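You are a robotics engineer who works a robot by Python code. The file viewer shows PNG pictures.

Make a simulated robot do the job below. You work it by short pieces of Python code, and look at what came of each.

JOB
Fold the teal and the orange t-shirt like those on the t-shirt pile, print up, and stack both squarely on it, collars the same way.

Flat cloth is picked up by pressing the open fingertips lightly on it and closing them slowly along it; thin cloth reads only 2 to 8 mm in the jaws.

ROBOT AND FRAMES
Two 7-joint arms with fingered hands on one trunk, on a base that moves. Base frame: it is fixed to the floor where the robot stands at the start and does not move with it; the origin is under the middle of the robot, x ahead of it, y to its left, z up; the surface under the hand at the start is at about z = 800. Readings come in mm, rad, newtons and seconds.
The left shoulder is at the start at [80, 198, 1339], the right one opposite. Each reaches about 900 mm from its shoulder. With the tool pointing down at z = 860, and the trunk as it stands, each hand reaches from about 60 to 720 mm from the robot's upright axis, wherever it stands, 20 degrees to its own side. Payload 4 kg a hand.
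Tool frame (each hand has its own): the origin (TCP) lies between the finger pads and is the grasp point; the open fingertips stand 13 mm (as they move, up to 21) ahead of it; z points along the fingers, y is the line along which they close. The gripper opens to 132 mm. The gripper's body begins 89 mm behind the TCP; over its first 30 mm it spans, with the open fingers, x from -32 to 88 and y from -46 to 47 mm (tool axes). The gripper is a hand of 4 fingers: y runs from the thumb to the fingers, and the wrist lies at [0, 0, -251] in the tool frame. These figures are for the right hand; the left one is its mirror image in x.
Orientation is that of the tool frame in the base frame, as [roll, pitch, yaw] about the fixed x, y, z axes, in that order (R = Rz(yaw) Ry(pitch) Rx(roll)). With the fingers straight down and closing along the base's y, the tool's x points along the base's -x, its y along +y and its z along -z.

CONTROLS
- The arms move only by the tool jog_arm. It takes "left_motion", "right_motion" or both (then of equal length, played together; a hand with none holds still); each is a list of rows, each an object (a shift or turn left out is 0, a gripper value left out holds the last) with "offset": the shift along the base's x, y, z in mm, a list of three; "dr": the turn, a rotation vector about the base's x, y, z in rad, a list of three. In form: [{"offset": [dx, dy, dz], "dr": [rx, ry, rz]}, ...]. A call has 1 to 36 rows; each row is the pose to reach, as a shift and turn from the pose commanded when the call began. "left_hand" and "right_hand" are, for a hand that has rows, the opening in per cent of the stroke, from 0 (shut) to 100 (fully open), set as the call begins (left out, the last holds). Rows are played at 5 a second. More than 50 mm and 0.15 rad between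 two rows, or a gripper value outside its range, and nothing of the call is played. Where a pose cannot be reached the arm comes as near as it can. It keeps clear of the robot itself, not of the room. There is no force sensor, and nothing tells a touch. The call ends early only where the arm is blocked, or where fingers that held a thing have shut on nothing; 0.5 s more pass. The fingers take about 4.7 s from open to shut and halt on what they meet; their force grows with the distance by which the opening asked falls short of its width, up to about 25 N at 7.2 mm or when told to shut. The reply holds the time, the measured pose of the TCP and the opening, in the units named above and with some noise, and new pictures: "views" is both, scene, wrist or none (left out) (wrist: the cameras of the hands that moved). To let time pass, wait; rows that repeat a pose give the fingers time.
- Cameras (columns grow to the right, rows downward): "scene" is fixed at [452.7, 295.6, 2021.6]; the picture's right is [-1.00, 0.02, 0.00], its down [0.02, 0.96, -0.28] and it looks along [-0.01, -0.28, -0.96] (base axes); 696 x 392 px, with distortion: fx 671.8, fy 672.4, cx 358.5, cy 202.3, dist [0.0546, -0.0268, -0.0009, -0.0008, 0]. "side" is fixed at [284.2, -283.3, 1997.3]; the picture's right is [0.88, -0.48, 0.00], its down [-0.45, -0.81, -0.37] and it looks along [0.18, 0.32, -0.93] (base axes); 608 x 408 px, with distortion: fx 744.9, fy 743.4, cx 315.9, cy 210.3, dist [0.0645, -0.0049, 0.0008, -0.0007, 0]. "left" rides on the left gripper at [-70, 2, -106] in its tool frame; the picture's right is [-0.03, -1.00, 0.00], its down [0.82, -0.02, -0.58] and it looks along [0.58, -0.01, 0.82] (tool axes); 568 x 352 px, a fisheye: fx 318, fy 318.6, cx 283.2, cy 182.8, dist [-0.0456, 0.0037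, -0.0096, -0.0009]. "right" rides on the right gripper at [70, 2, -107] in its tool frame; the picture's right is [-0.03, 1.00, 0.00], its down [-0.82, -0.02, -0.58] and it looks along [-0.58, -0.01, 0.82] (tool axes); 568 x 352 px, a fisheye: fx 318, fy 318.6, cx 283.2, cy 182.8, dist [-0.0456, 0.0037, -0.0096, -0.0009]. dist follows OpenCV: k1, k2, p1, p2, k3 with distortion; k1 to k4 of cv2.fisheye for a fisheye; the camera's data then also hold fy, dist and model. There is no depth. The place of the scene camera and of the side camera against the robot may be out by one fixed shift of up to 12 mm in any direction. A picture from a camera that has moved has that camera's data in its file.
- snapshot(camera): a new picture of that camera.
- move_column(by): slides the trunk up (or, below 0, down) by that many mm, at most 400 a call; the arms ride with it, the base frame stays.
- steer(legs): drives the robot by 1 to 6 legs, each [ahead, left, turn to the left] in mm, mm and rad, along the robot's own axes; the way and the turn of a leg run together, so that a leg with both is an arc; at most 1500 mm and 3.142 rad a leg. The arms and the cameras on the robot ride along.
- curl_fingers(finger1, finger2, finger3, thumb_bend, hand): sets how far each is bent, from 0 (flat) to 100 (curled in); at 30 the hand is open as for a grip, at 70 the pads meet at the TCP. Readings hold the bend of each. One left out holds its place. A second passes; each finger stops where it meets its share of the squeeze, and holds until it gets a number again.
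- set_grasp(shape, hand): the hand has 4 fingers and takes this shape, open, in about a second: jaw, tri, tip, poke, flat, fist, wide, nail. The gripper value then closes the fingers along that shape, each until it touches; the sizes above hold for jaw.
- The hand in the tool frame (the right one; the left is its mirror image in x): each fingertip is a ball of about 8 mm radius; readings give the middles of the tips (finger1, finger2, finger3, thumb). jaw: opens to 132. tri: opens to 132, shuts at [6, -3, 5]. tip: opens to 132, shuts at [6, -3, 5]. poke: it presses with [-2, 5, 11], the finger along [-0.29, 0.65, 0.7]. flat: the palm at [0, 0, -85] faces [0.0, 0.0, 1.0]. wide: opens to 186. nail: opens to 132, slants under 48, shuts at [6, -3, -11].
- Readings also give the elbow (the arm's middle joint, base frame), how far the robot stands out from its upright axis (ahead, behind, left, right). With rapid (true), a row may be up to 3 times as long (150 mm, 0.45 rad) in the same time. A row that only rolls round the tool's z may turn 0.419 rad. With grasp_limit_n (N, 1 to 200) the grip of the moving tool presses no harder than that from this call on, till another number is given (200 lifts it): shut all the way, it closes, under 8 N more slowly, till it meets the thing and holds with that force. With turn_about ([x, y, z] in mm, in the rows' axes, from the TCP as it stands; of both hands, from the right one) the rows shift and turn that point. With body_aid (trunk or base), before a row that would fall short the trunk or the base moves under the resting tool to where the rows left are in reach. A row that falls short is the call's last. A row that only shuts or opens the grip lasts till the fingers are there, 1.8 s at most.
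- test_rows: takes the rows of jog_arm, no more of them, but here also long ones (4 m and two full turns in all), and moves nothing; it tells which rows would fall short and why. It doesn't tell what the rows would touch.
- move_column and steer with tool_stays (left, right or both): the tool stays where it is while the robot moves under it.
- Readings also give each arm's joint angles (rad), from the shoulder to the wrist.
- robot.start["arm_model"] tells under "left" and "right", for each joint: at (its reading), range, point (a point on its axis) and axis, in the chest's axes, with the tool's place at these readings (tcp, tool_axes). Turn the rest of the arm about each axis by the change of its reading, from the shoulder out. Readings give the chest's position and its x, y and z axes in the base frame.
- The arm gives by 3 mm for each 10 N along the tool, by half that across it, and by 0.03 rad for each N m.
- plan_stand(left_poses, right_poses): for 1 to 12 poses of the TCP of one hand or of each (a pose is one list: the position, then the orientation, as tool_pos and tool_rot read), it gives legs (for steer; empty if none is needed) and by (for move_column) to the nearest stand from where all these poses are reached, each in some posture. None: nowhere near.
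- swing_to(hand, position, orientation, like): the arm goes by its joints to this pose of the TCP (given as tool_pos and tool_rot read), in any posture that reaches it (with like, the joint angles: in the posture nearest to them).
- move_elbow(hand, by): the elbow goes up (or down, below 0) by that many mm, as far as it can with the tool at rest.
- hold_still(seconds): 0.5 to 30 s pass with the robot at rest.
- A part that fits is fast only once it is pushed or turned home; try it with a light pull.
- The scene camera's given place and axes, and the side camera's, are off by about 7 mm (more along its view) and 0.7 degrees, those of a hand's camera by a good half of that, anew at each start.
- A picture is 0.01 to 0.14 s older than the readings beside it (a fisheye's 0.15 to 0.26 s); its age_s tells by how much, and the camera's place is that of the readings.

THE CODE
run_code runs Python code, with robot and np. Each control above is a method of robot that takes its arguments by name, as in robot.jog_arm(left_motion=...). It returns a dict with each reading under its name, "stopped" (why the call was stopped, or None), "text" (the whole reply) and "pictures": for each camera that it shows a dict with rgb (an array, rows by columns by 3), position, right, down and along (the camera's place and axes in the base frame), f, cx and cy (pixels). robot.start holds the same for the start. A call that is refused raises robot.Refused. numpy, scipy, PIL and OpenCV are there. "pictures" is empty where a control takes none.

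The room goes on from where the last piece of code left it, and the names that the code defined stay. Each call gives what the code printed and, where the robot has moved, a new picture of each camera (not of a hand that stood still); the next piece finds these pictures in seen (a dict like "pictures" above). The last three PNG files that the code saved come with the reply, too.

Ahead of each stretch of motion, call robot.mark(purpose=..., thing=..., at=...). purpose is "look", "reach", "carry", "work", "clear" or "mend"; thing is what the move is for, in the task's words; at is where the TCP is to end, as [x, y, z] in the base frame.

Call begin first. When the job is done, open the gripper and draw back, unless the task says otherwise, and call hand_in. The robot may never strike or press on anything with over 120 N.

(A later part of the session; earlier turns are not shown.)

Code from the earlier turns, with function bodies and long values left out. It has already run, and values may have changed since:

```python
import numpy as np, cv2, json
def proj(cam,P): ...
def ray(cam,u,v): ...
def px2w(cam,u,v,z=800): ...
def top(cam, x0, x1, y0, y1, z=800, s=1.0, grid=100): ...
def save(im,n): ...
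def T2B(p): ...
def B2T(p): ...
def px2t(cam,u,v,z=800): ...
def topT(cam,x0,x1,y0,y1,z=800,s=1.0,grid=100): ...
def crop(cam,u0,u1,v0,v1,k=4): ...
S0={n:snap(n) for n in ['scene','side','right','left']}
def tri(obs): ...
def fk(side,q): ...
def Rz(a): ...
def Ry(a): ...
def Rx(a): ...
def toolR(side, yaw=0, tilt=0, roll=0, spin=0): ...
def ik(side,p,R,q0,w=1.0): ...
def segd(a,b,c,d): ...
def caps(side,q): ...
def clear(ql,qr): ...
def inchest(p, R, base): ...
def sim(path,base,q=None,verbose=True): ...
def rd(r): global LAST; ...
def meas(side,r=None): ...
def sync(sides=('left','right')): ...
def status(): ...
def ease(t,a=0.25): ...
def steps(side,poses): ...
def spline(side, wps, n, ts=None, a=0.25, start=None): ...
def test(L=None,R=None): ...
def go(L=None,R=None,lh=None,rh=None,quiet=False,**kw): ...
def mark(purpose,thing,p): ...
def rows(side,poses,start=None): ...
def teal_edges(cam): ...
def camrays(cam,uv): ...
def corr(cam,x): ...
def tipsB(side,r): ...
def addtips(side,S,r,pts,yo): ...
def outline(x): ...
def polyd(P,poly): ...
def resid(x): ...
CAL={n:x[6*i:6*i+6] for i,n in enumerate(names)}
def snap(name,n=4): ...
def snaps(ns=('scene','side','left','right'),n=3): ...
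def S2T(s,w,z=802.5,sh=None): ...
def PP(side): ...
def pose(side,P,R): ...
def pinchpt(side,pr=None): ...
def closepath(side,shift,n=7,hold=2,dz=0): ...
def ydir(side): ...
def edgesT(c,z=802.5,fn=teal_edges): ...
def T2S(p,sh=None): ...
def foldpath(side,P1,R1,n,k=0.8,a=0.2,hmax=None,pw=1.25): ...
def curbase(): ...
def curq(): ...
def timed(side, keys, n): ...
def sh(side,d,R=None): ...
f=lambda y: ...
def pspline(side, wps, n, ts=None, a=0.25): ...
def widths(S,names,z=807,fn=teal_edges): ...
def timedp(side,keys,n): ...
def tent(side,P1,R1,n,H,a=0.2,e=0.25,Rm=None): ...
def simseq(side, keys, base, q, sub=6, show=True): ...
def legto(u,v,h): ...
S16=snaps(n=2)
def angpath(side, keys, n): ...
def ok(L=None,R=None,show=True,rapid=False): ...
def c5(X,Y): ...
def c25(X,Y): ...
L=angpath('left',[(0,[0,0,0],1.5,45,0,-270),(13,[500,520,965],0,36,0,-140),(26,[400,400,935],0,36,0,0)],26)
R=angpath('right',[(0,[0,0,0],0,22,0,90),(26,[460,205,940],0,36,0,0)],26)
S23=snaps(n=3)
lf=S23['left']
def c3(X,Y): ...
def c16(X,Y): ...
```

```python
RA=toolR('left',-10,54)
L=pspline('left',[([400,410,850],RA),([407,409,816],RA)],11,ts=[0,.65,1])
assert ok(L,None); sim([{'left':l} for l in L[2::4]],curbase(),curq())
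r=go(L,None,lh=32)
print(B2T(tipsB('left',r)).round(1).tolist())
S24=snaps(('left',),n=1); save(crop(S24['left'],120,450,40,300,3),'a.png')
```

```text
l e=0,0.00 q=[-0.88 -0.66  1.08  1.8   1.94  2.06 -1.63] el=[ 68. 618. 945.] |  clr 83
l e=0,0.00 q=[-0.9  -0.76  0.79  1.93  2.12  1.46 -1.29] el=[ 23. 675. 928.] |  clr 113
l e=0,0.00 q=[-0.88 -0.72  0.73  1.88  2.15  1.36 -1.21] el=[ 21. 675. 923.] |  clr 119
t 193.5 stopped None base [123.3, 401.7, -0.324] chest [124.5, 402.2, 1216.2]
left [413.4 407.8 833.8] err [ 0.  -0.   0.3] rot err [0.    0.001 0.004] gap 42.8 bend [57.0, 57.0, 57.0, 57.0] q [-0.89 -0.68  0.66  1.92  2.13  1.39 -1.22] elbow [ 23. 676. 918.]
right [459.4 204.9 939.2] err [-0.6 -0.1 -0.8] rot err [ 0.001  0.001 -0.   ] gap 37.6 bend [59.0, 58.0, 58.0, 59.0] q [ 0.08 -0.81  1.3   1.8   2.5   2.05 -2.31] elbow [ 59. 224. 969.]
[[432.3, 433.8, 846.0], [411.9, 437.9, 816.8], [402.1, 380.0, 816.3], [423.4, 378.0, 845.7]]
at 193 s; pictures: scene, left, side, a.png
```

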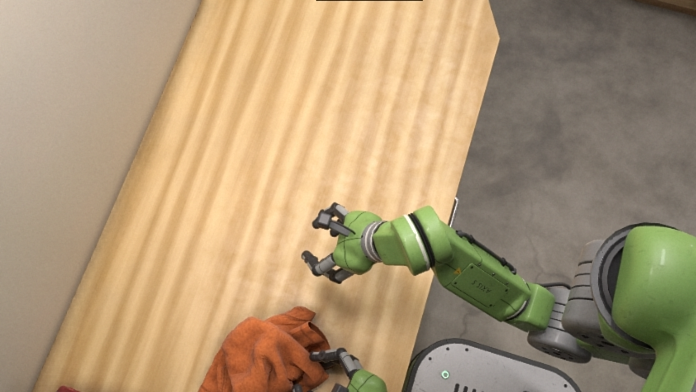

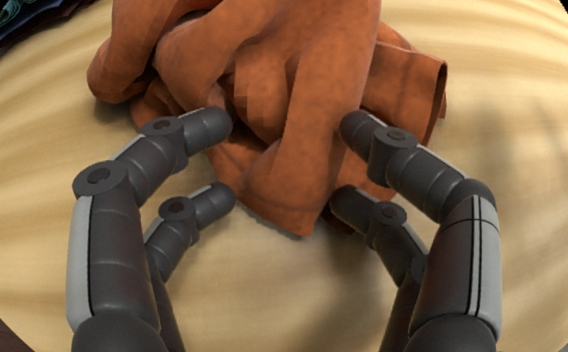

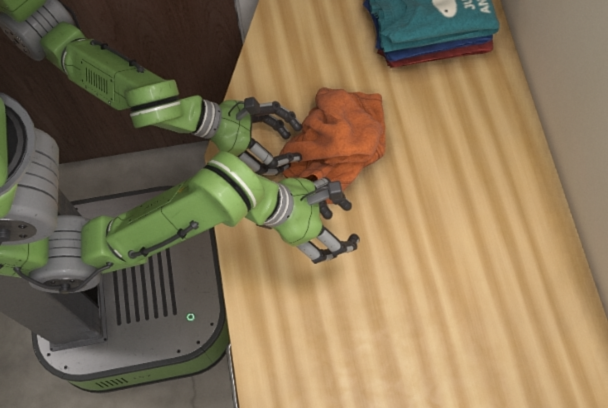

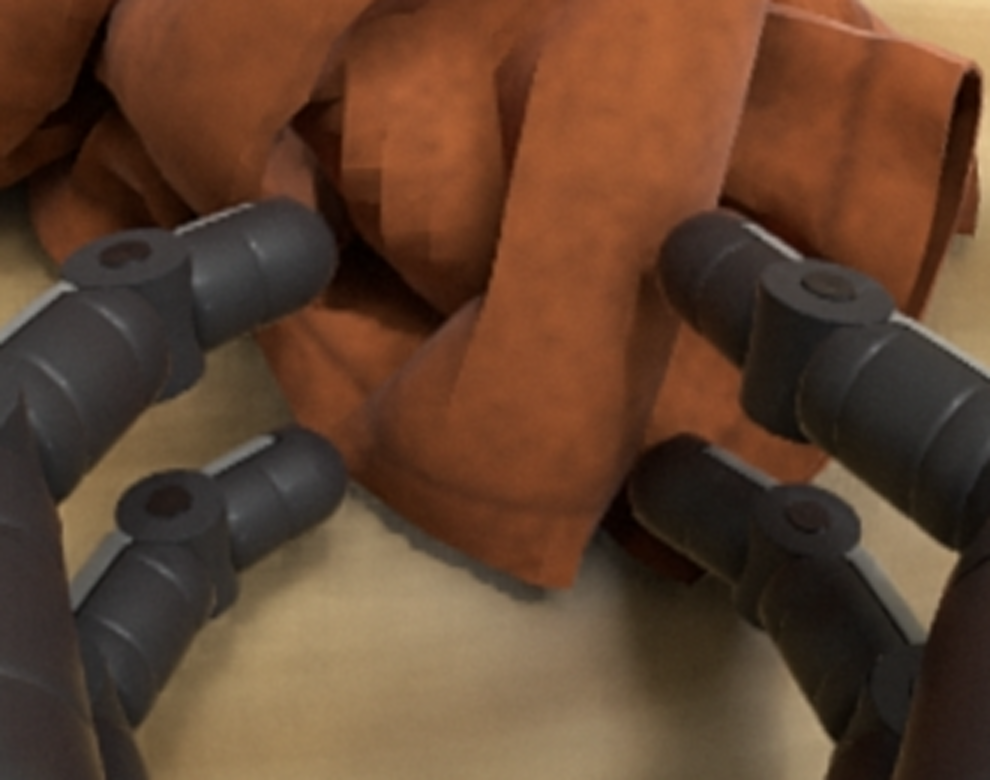

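```python
r=go(closepath('left',[0,-13,-3],n=8,hold=2),None,lh=0)
print(r['left_fingertips'])
S24=snaps(('left',),n=1); save(crop(S24['left'],120,450,40,300,3),'a.png')
```

```text
t 196.5 stopped None base [123.3, 401.7, -0.324] chest [124.3, 402.4, 1216.3]
left [414.3 394.4 830.2] err [ 0.8 -0.5 -0.3] rot err [0.001 0.    0.004] gap 0.0 bend [70.0, 70.0, 69.0, 70.0] q [-0.92 -0.65  0.66  1.88  2.1   1.41 -1.2 ] elbow [ 32. 669. 915.]
right [459.3 205.  939.3] err [-0.7 -0.  -0.7] rot err [ 0.001  0.001 -0.   ] gap 37.6 bend [59.0, 58.0, 58.0, 59.0] q [ 0.08 -0.81  1.3   1.8   2.5   2.05 -2.31] elbow [ 59. 224. 969.]
[[-17.7, 6.8, 7.2], [18.4, 5.6, 6.8], [18.3, -9.1, 6.1], [-18.3, -8.4, 6.0]]
at 197 s; pictures: scene, left, side, a.png
```

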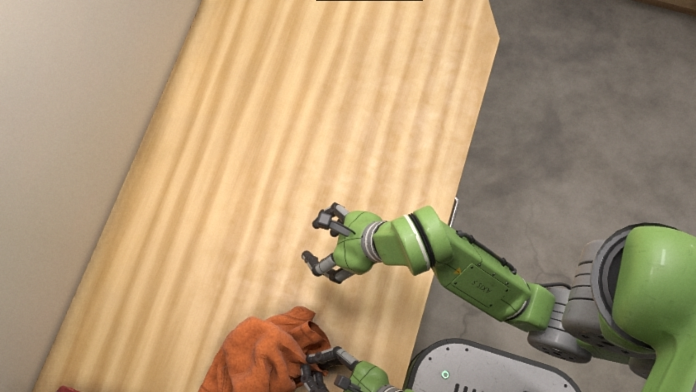

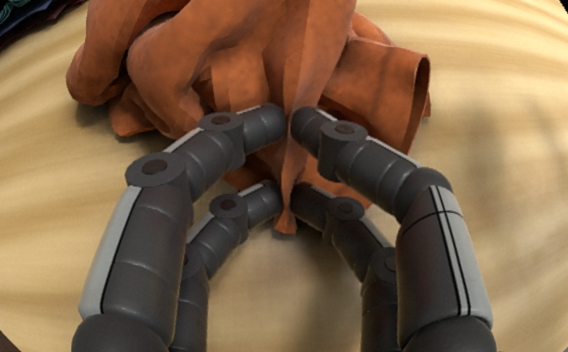

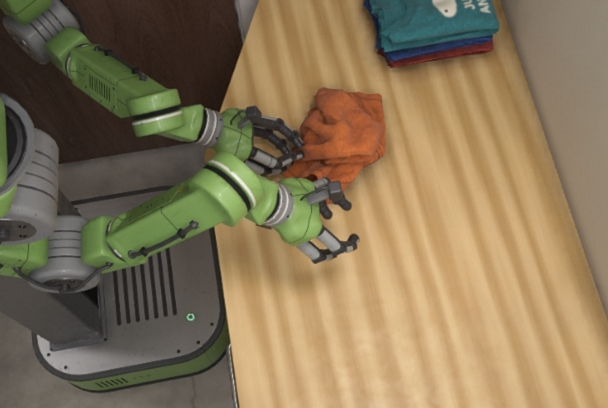

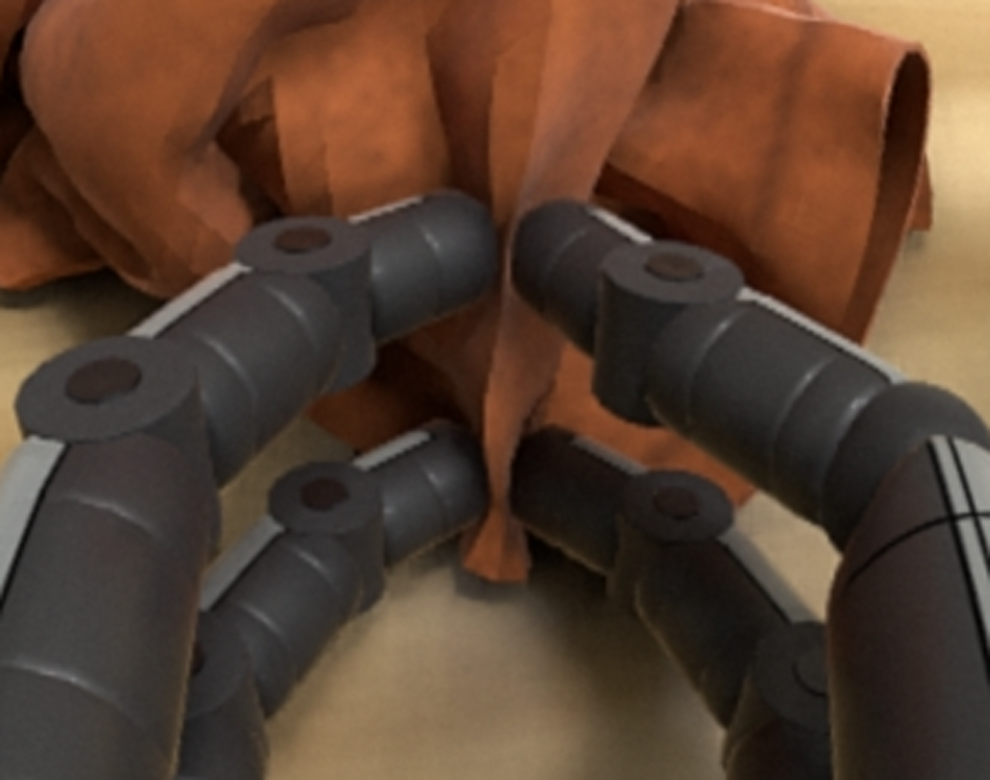

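```python
L=angpath('left',[(0,[0,0,0],-10,54,0,0),(8,[450,405,950],-10,54,0,0),(20,[520,420,1185],-10,58,0,0)],20)
assert ok(L,None); sim([{'left':l} for l in L[3::4]],curbase(),curq())
mark('work','orange t-shirt',[520,420,1395])
r=go(L,None)
S25a=snaps(n=1)
r=rd(robot.move_column(by=205)); sync(); status()
```

```text
l e=0,0.00 q=[-0.86 -0.65  0.76  1.92  2.14  1.5  -1.37] el=[ 37. 654. 920.] |  clr 105
l e=0,0.00 q=[-0.77 -0.61  0.96  1.91  2.14  1.71 -1.63] el=[ 64. 622. 934.] |  clr 104
l e=0,0.00 q=[-0.69 -0.52  1.22  1.78  2.1   1.94 -1.89] el=[109. 584. 966.] |  clr 105
l e=0,0.00 q=[-0.62 -0.33  1.47  1.53  2.04  2.12 -2.1 ] el=[ 160.  552. 1020.] |  clr 137
l e=0,0.00 q=[-0.59 -0.2   1.56  1.38  2.02  2.19 -2.18] el=[ 183.  541. 1051.] |  clr 158
t 201.5 stopped None base [123.3, 401.7, -0.324] chest [125.2, 401.6, 1211.9]
left [ 521.5  419.5 1183.8] err [ 1.5 -0.5 -1.2] rot err [0.002 0.007 0.004] gap 0.0 bend [70.0, 70.0, 69.0, 70.0] q [-0.59 -0.1   1.46  1.45  1.94  2.29 -2.26] elbow [ 197.  532. 1044.]
right [459.8 204.5 938.9] err [-0.2 -0.5 -1.1] rot err [ 0.001  0.001 -0.   ] gap 37.6 bend [59.0, 58.0, 58.0, 59.0] q [ 0.08 -0.83  1.34  1.78  2.5   2.05 -2.31] elbow [ 59. 224. 969.]
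t 207.8 stopped None base [123.3, 401.7, -0.324] chest [125.4, 401.4, 1415.1]
left [ 521.6  419.5 1388.2] err [0. 0. 0.] rot err [0. 0. 0.] gap 0.0 bend [70.0, 70.0, 69.0, 70.0] q [-0.59 -0.11  1.48  1.43  1.95  2.28 -2.26] elbow [ 197.  533. 1249.]
right [ 460.5  205.  1143.3] err [0. 0. 0.] rot err [0. 0. 0.] gap 37.6 bend [59.0, 58.0, 58.0, 59.0] q [ 0.07 -0.84  1.35  1.77  2.5   2.04 -2.31] elbow [  59.  224. 1174.]
at 208 s; pictures: scene, right, left, side
```

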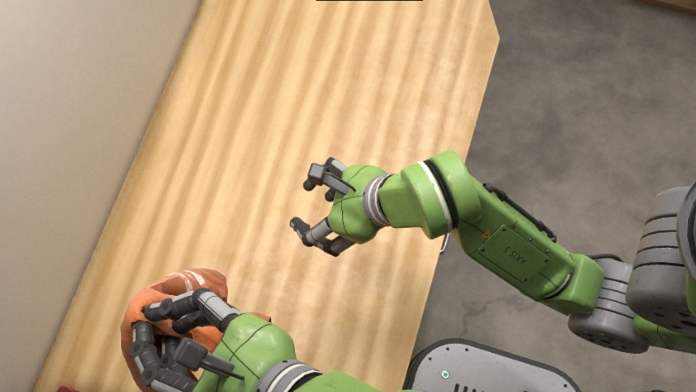

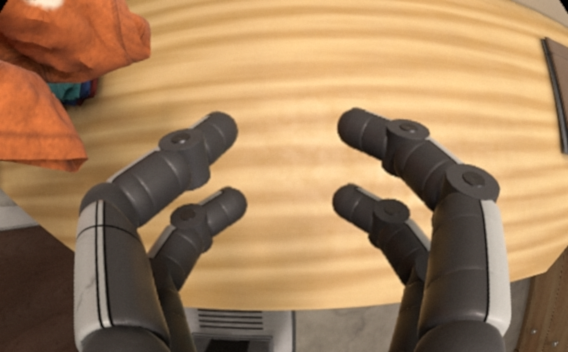

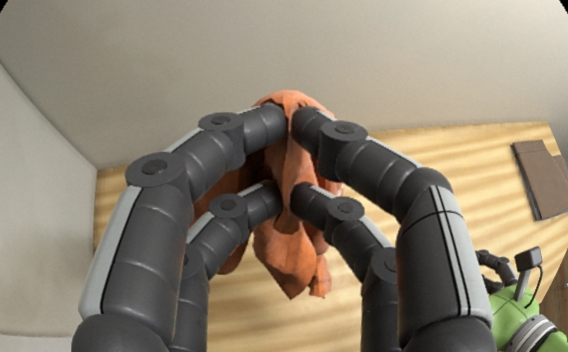

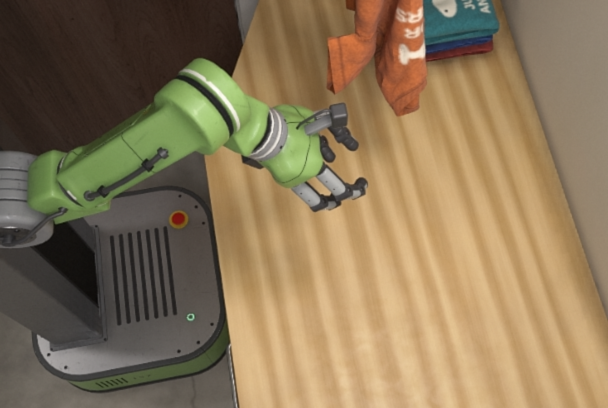

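```python
S25=snaps(n=1)
mark('carry','orange t-shirt',[470,150,1388])
r=rd(robot.steer(legs=[legto(-60,140,0)])); sync(); status(); print(curbase())
r=rd(robot.hold_still(seconds=1.0))
S26=snaps(n=2)
save(crop(S26['side'],230,480,0,330,4),'a.png'); save(crop(S26['scene'],130,430,60,340,4),'b.png'); save(np.hstack([crop(S26['left'],180,400,80,330,4),crop(S26['right'],0,200,0,250,4)]),'c.png')
```

```text
t 211.3 stopped None base [-8.5, 155.7, -0.321] chest [-9.2, 153.6, 1415.1]
left [ 472.4  143.2 1389.2] err [0. 0. 0.] rot err [0. 0. 0.] gap 0.0 bend [70.0, 70.0, 69.0, 70.0] q [-0.59 -0.11  1.48  1.43  1.94  2.29 -2.26] elbow [ 148.  257. 1249.]
right [ 412.2  -71.2 1143.8] err [0. 0. 0.] rot err [0. 0. 0.] gap 37.6 bend [59.0, 58.0, 58.0, 58.0] q [ 0.08 -0.84  1.35  1.77  2.5   2.05 -2.31] elbow [  11.  -51. 1174.]
(np.float64(-57.59156293639849), np.float64(144.90670059918847), np.float64(0.15805477630057463), 1415.1)
at 217 s; pictures: scene, right, left, side, a.png, b.png, c.png
```

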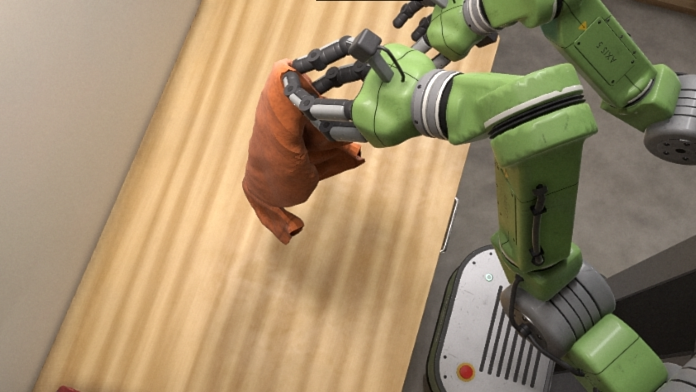

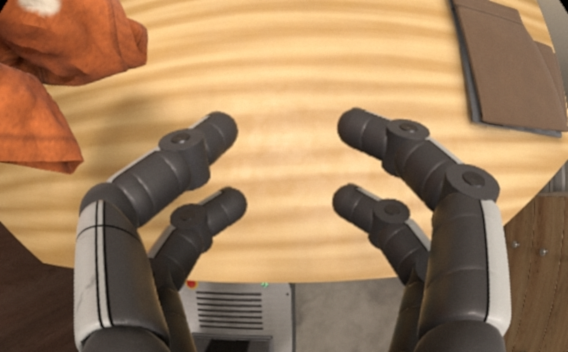

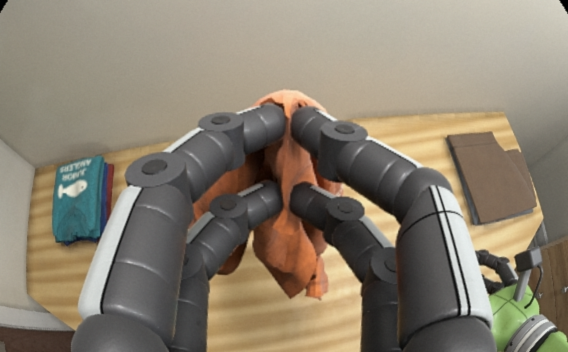

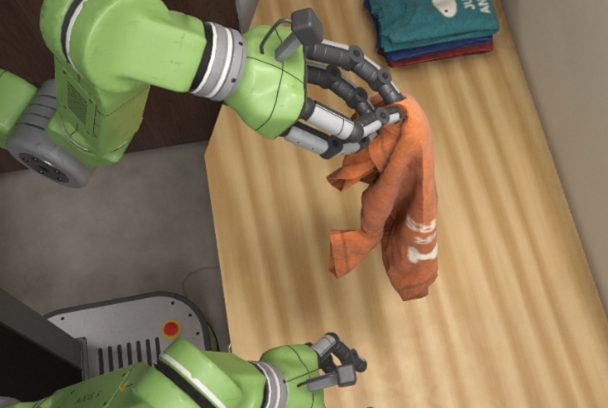

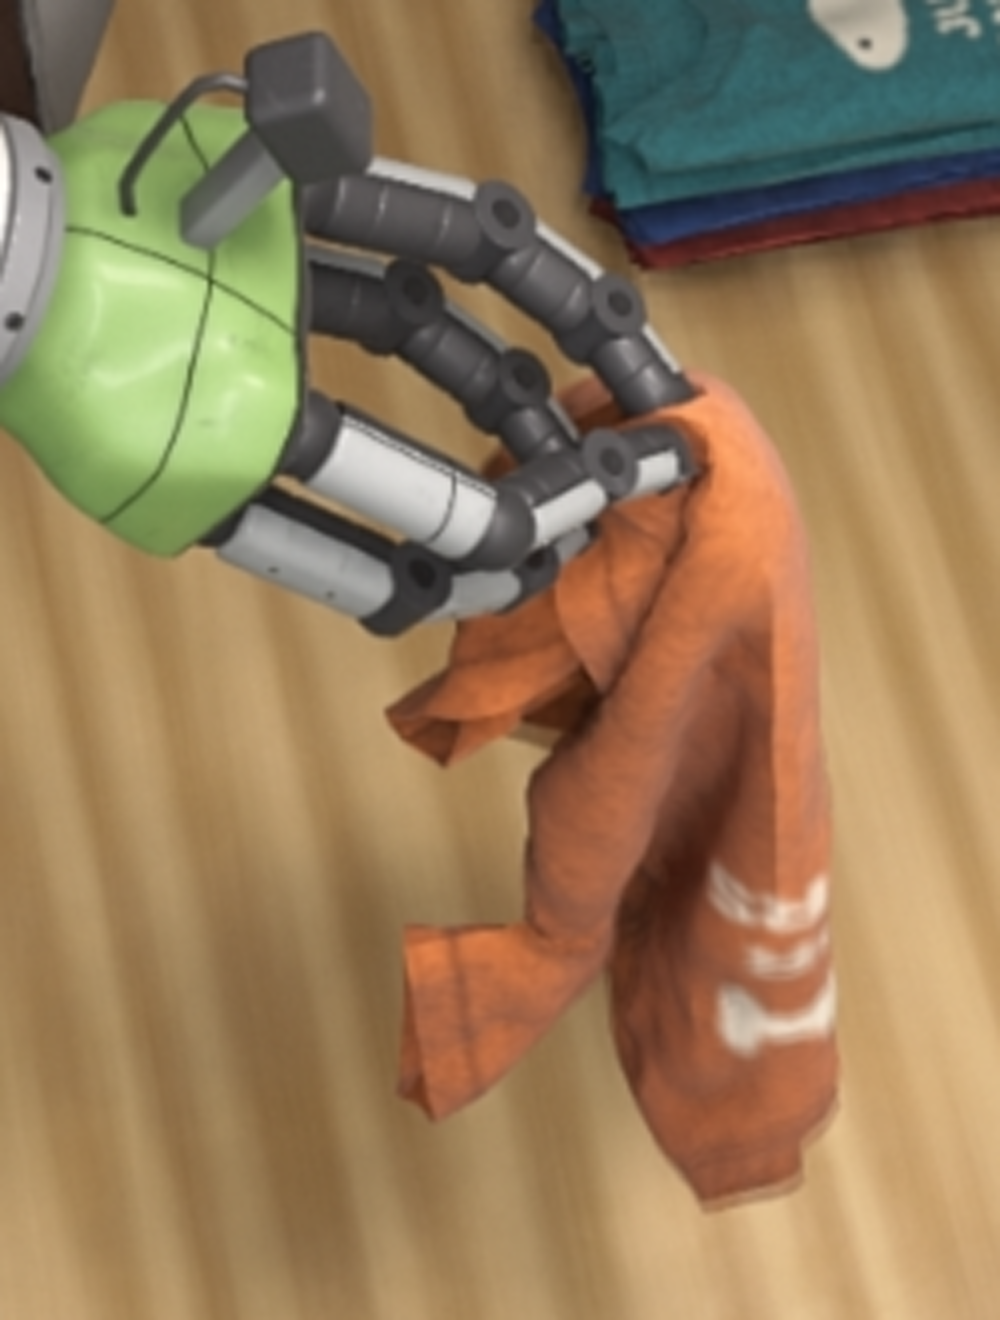

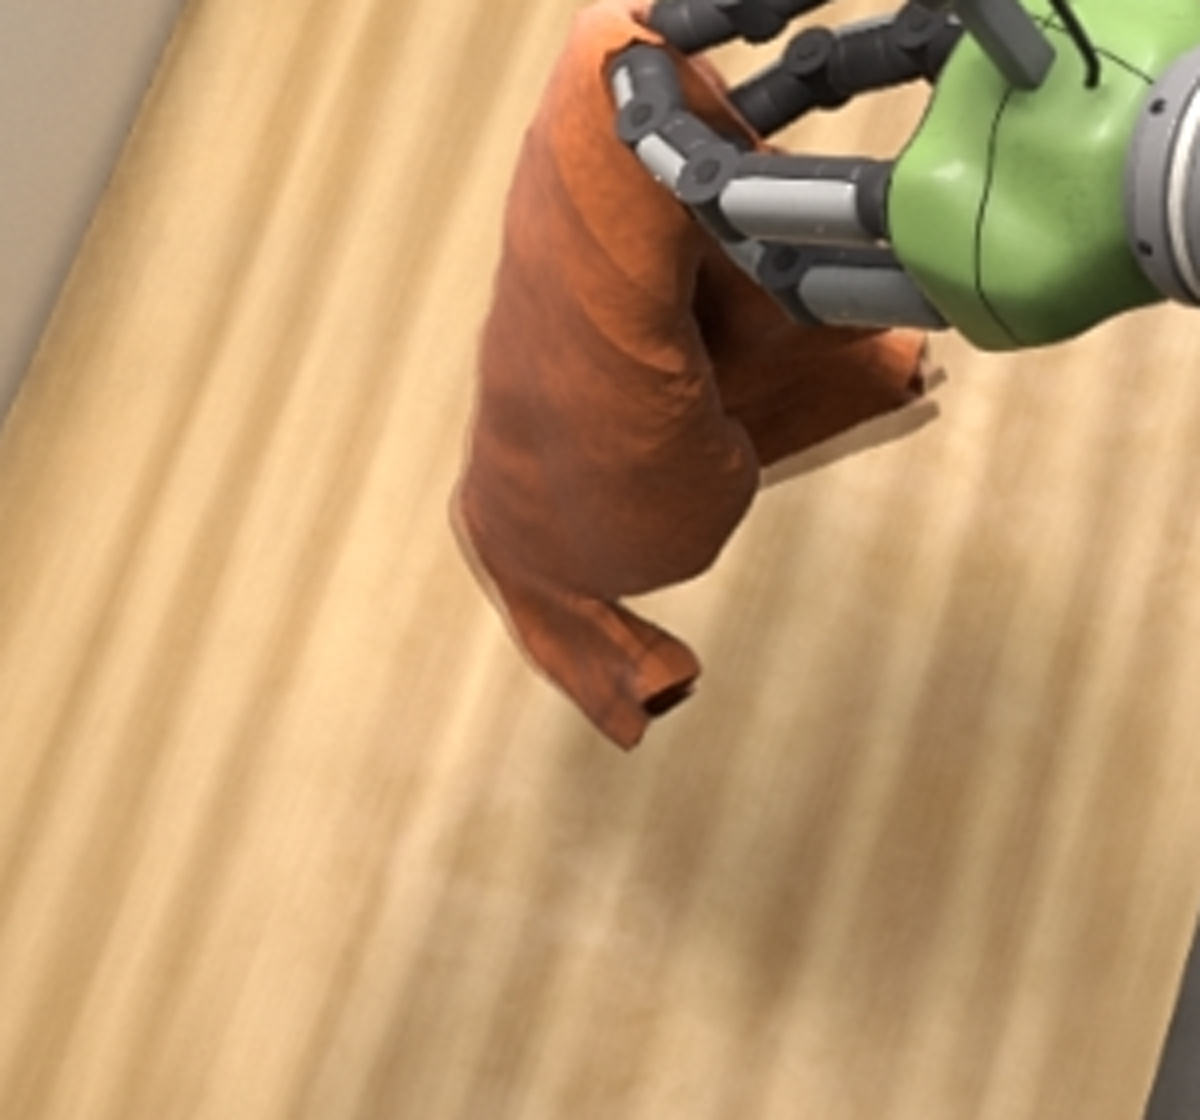

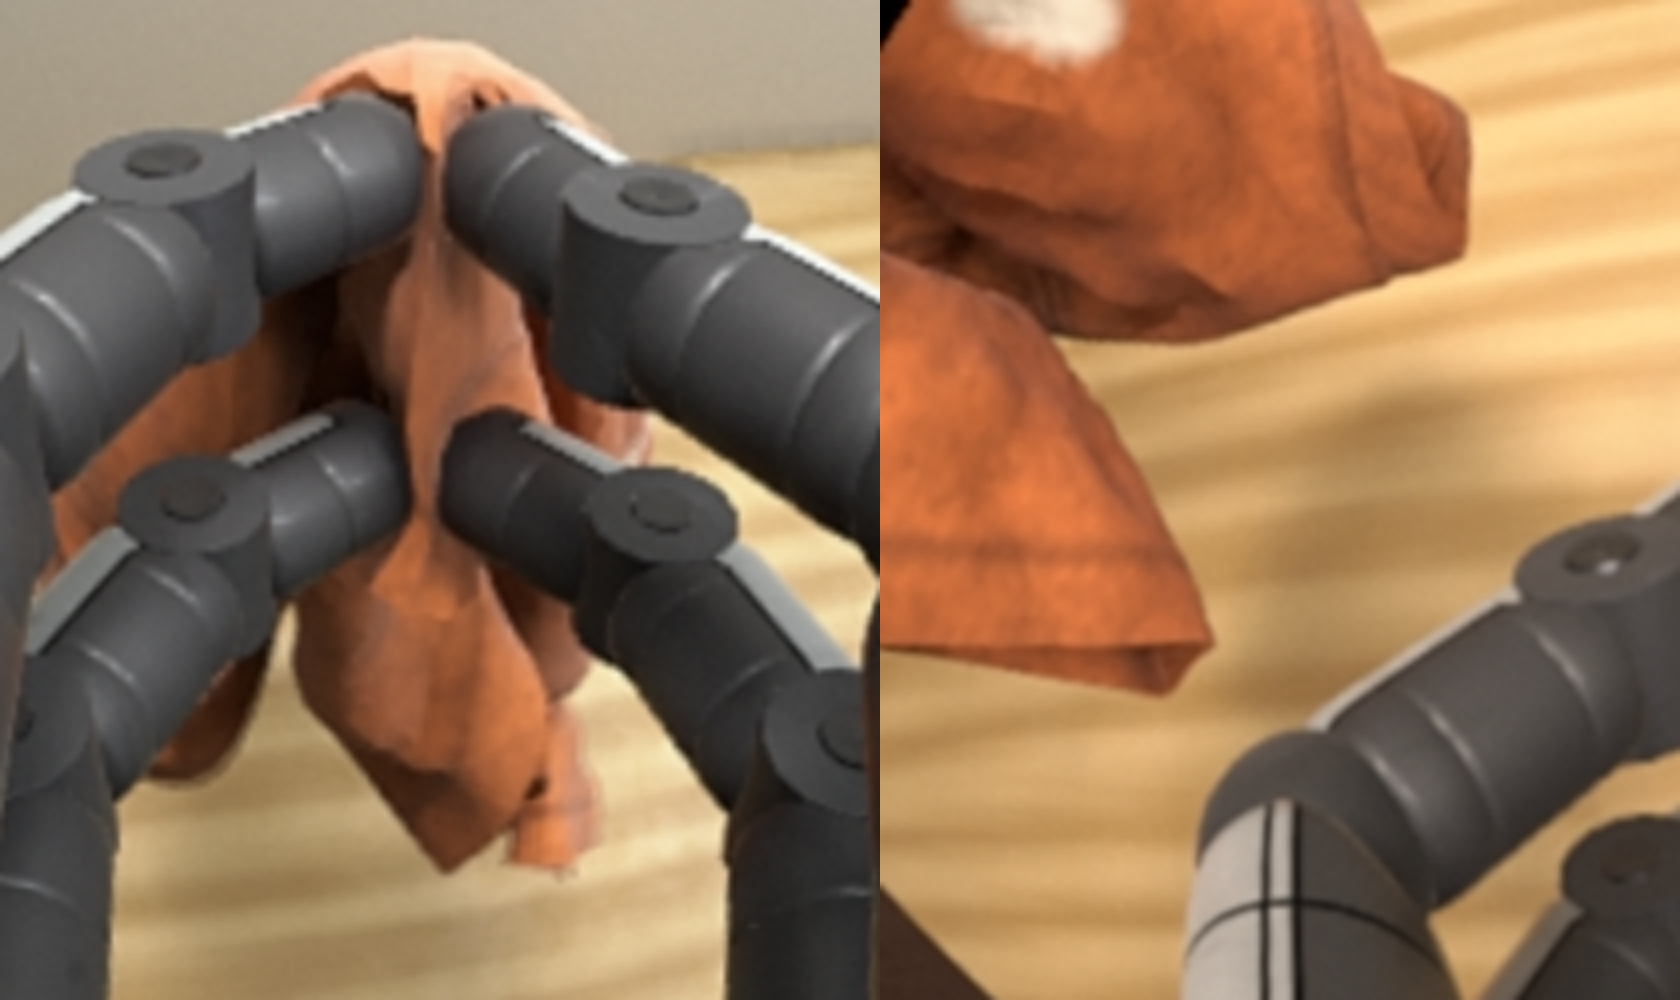

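```python
S27=snaps(n=2)
save(np.hstack([crop(S27['side'],310,450,100,310,5),np.pad(crop(S27['left'],210,350,170,320,5),((0,300),(0,0),(0,0)))]),'a.png')
save(crop(S27['scene'],230,380,100,255,6),'b.png')
print(B2T(S27['left']['position']),B2T(S27['right']['position']))
```

```text
[ 420.87661085  156.09407371 1505.97028261] [ 406.35421173  -69.81668566 1270.84846955]
at 217 s; pictures: a.png, b.png
```

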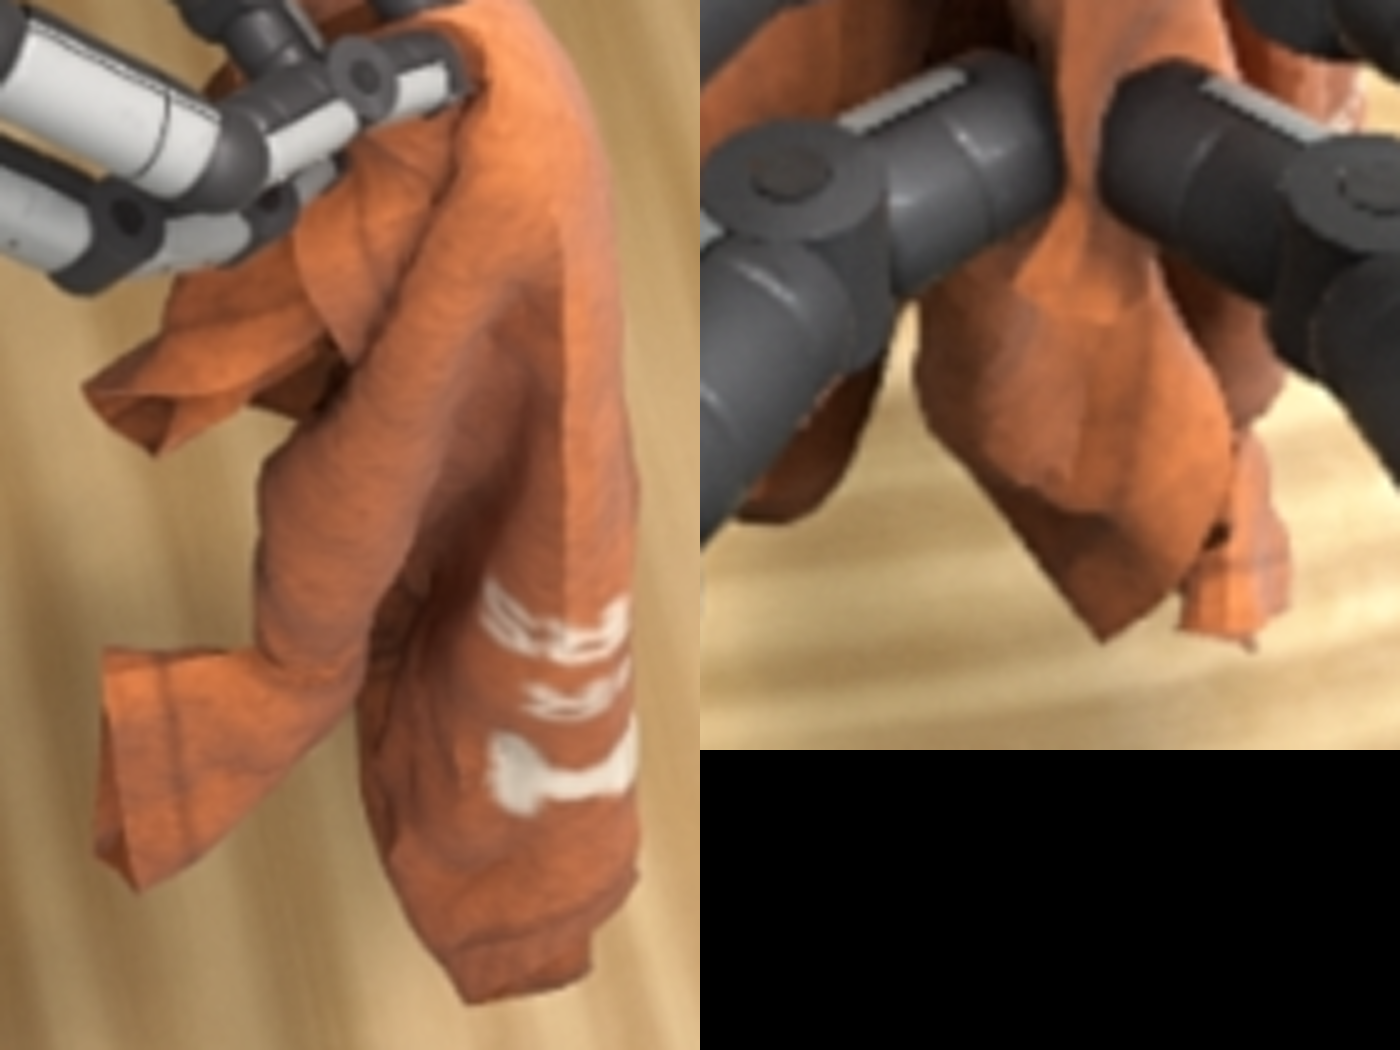

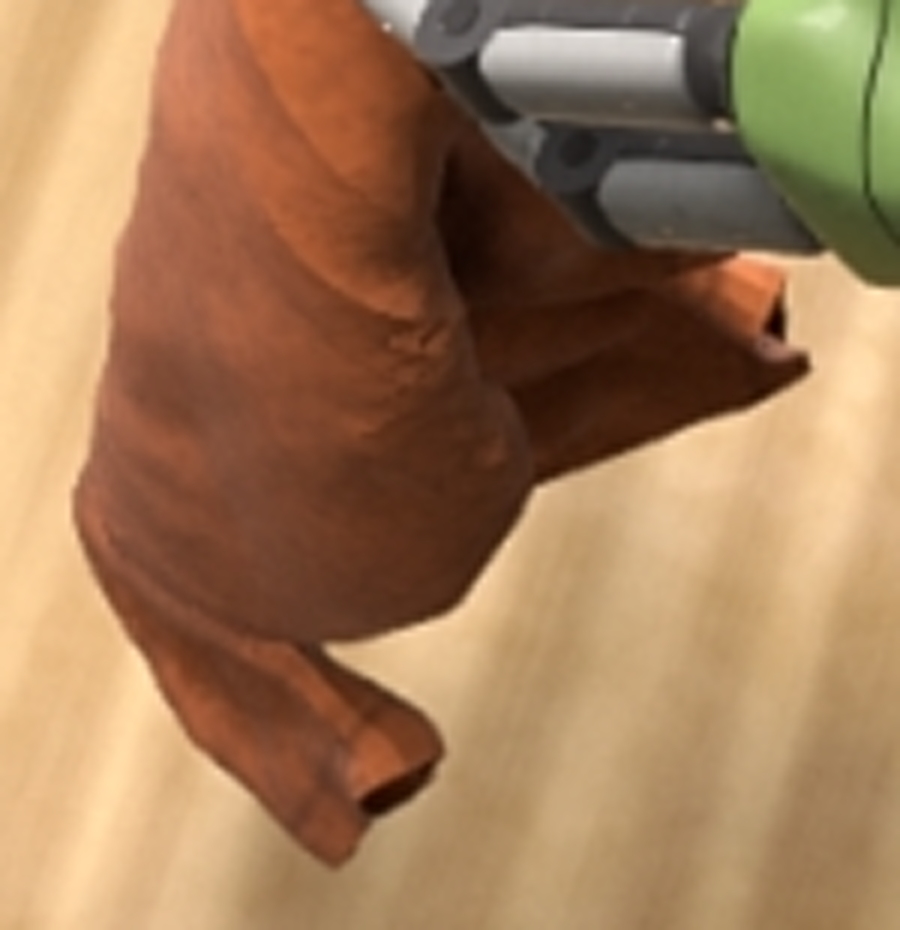

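```python
sd,sc_,lf,rt=S27['side'],S27['scene'],S27['left'],S27['right']
fs=lambda X,Y:(310+(X+.5)/5-.5,100+(Y+.5)/5-.5); fl=lambda X,Y:(210+(X-700+.5)/5-.5,170+(Y+.5)/5-.5); fc=lambda X,Y:(230+(X+.5)/6-.5,100+(Y+.5)/6-.5)
for nm,ob in {'t1':[(sd,*fs(80,385)),(lf,*fl(1103,643))],'t2':[(sd,*fs(157,457)),(lf,*fl(1103,643))],
  't2b':[(sd,*fs(157,457)),(lf,*fl(1253,652))],
  't2c':[(sd,*fs(157,457)),(sc_,*fc(808,368))],'t1c':[(sd,*fs(80,385)),(sc_,*fc(808,368))],
  'slv top':[(sd,*fs(103,647)),(lf,*fl(1178,630))],'slv bot':[(sd,*fs(97,855)),(lf,*fl(1253,652))],
  'slv top c':[(sd,*fs(103,647)),(sc_,*fc(780,268))],'slv bot c':[(sd,*fs(97,855)),(sc_,*fc(808,368))],
  'farslv':[(sc_,*fc(340,868)),(lf,*fl(750,520))],'farslv s':[(sc_,*fc(340,868)),(sd,*fs(157,457))],'farslv s2':[(sc_,*fc(440,745)),(sd,*fs(80,385))],'collar':[(sd,*fs(470,1003)),(rt,147,63)]}.items():
    p,e=tri(ob); print(nm,B2T(p).round(1),e)
```

```text
t1 [ 424.9  145.1 1263.6] [array([ 0.3, -0. ]), array([0. , 0.4])]
t2 [ 433.8  141.8 1227.3] [array([-7.1,  0. ]), array([ 0.4, -9. ])]
t2b [ 428.3  122.6 1274.1] [array([-8., -0.]), array([  0.4, -11.3])]
t2c [ 424.   142.  1222.7] [array([-15.6,   3. ]), array([-13.6,  -4.7])]
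t1c [ 414.8  151.5 1248.2] [array([-9.9,  2.1]), array([-8.8, -2.8])]
slv top [ 427.1  123.6 1154.9] [array([ 0.2, -0. ]), array([0. , 0.2])]
slv bot [ 420.2   96.7 1073.3] [array([-0.7,  0. ]), array([ 0. , -0.7])]
slv top c [ 422.7  111.1 1189.6] [array([-1.1,  0.3]), array([-0.9, -0.3])]
slv bot c [ 419.7   94.1 1081.4] [array([-0.6,  0.2]), array([-0.6, -0.2])]
farslv [ 489.6  235.9 1025.9] [array([5.7, 1.1]), array([-1.4, -5.4])]
farslv s [ 483.   232.6 1010.5] [array([11.3,  2.6]), array([11.6, -3.8])]
farslv s2 [ 455.3  216.1 1107.7] [array([11.5,  2.6]), array([11.8, -3.8])]
collar [ 512.8   47.8 1040. ] [array([0.3, 0.2]), array([-0.4,  0.4])]
at 217 s; pictures: none, as the robot has not moved
```

```python
L=angpath('left',[(0,[0,0,0],-10,58,0,0),(16,[620,200,1390],-10,58,0,0)],16)
R=angpath('right',[(0,[0,0,0],0,36,0,0),(16,[465,140,1215],22,72,0,0)],16)
assert ok(L,R); sim([{'left':l,'right':r_} for l,r_ in list(zip(L,R))[3::3]],curbase(),curq())
mark('reach','orange t-shirt',[570,200,1260])
r=go(L,R,rh=70)
r=rd(robot.hold_still(seconds=1.0))
S28=snaps(n=1)
save(crop(S28['right'],60,510,0,352,3),'a.png'); save(crop(S28['side'],330,580,0,300,4),'b.png')
```

```text
l e=0,0.00 q=[-0.53 -0.04  1.43  1.39  2.02  2.24 -2.25] el=[ 163.  260. 1251.] | r e=0,0.00 q=[-0.01 -0.83  1.28  1.86  2.55  1.92 -2.23] el=[   3.  -53. 1166.] |  clr 153
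l e=0,0.00 q=[-0.44  0.06  1.35  1.34  2.15  2.18 -2.23] el=[ 186.  266. 1256.] | r e=0,0.00 q=[-0.16 -0.8   1.16  1.95  2.62  1.71 -2.09] el=[  -5.  -57. 1154.] |  clr 135
l e=0,0.00 q=[-0.35  0.18  1.26  1.26  2.28  2.09 -2.21] el=[ 210.  274. 1263.] | r e=0,0.00 q=[-0.31 -0.75  1.05  1.98  2.68  1.46 -1.95] el=[  -5.  -61. 1143.] |  clr 121
l e=0,0.00 q=[-0.29  0.28  1.18  1.2   2.37  2.02 -2.19] el=[ 229.  281. 1271.] | r e=0,0.00 q=[-0.4  -0.68  0.97  1.96  2.74  1.25 -1.87] el=[   2.  -61. 1134.] |  clr 111
l e=0,0.00 q=[-0.27  0.32  1.14  1.17  2.41  1.99 -2.18] el=[ 237.  284. 1274.] | r e=0,0.00 q=[-0.43 -0.64  0.94  1.95  2.77  1.16 -1.84] el=[   7.  -60. 1131.] |  clr 103
t 220.9 stopped None base [-8.4, 155.7, -0.321] chest [-7.2, 155.4, 1415.1]
left [ 620.5  202.7 1389.6] err [ 0.5  2.7 -0.4] rot err [-0.004 -0.001 -0.001] gap 0.0 bend [70.0, 70.0, 69.0, 70.0] q [-0.26  0.31  1.15  1.18  2.41  1.99 -2.18] elbow [ 235.  286. 1273.]
right [ 465.4  141.5 1214.8] err [ 0.4  1.5 -0.2] rot err [-0.002 -0.001 -0.005] gap 92.2 bend [42.0, 42.0, 42.0, 43.0] q [-0.45 -0.62  0.9   1.97  2.74  1.18 -1.83] elbow [   7.  -59. 1128.]
at 222 s; pictures: scene, right, left, side, a.png, b.png
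```

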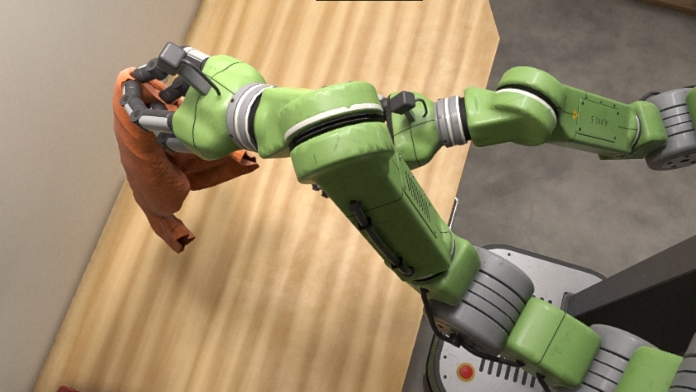

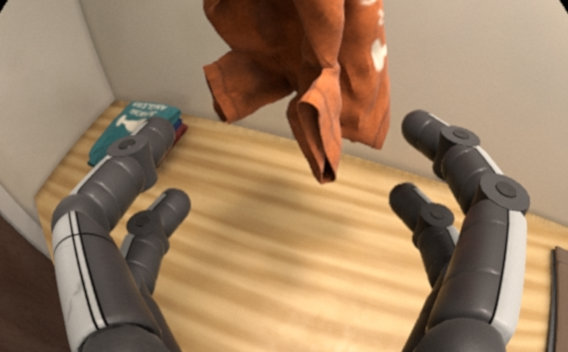

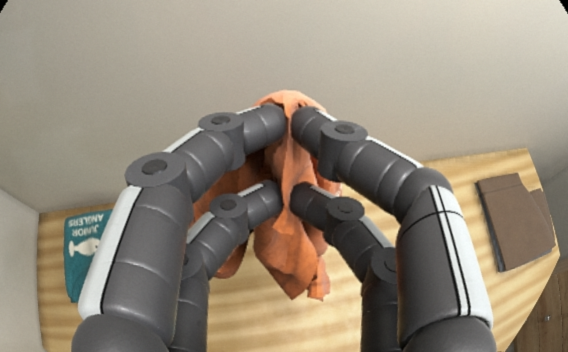

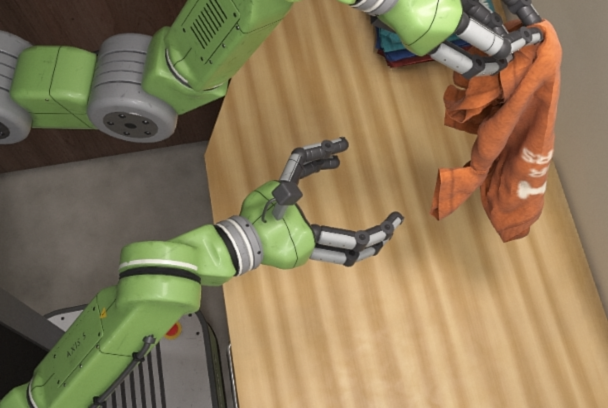

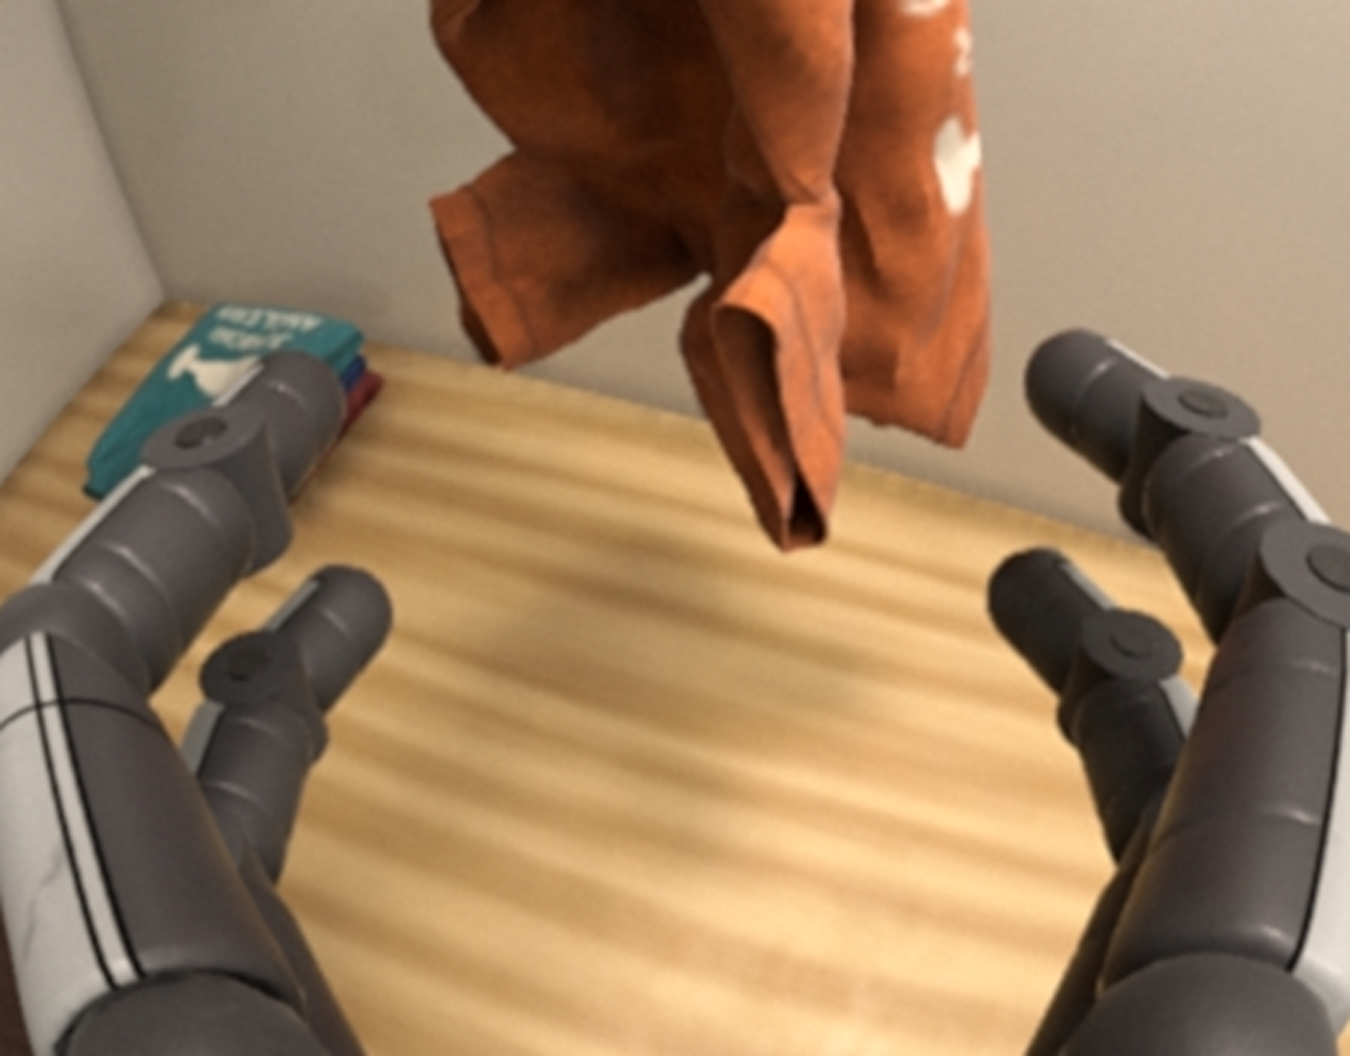

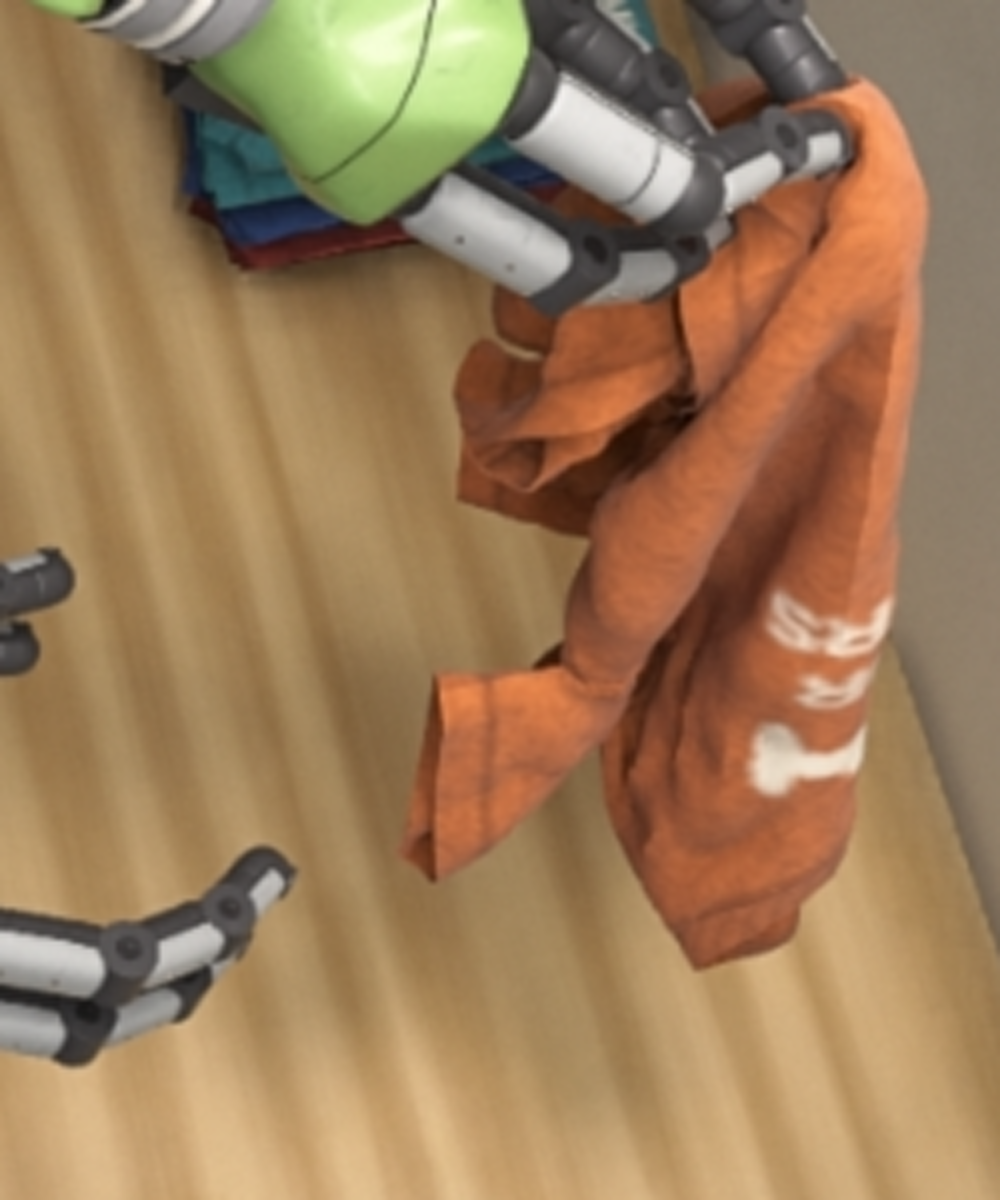

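```python
R=angpath('right',[(0,[0,0,0],22,72,0,0),(9,[505,172,1285],20,86,0,0)],9)
assert ok(None,R); sim([{'right':r_} for r_ in R[2::3]],curbase(),curq())
r=go(None,R)
S29=snaps(n=2)
save(crop(S29['right'],60,510,0,352,3),'a.png'); save(crop(S29['side'],400,560,20,180,6),'b.png')
```

```text
r e=0,0.00 q=[-0.45 -0.57  0.89  1.95  2.74  1.12 -1.8 ] el=[  19.  -54. 1126.] |  clr 96
r e=0,0.00 q=[-0.49 -0.48  0.87  1.91  2.69  1.01 -1.71] el=[  39.  -43. 1125.] |  clr 80
r e=0,0.00 q=[-0.51 -0.43  0.86  1.88  2.67  0.95 -1.66] el=[  51.  -36. 1125.] |  clr 69
t 224.5 stopped None base [-8.4, 155.7, -0.321] chest [-6.9, 155.6, 1415.1]
left [ 620.4  202.9 1389.6] err [ 0.4  2.9 -0.4] rot err [-0.004 -0.001 -0.001] gap 0.0 bend [70.0, 70.0, 69.0, 70.0] q [-0.26  0.31  1.15  1.18  2.41  1.99 -2.19] elbow [ 235.  286. 1273.]
right [ 505.   173.2 1284.3] err [ 0.   1.2 -0.7] rot err [ 0.     0.    -0.003] gap 92.2 bend [42.0, 42.0, 42.0, 43.0] q [-0.52 -0.43  0.86  1.88  2.65  0.95 -1.65] elbow [  49.  -36. 1125.]
at 224 s; pictures: scene, right, side, a.png, b.png
```

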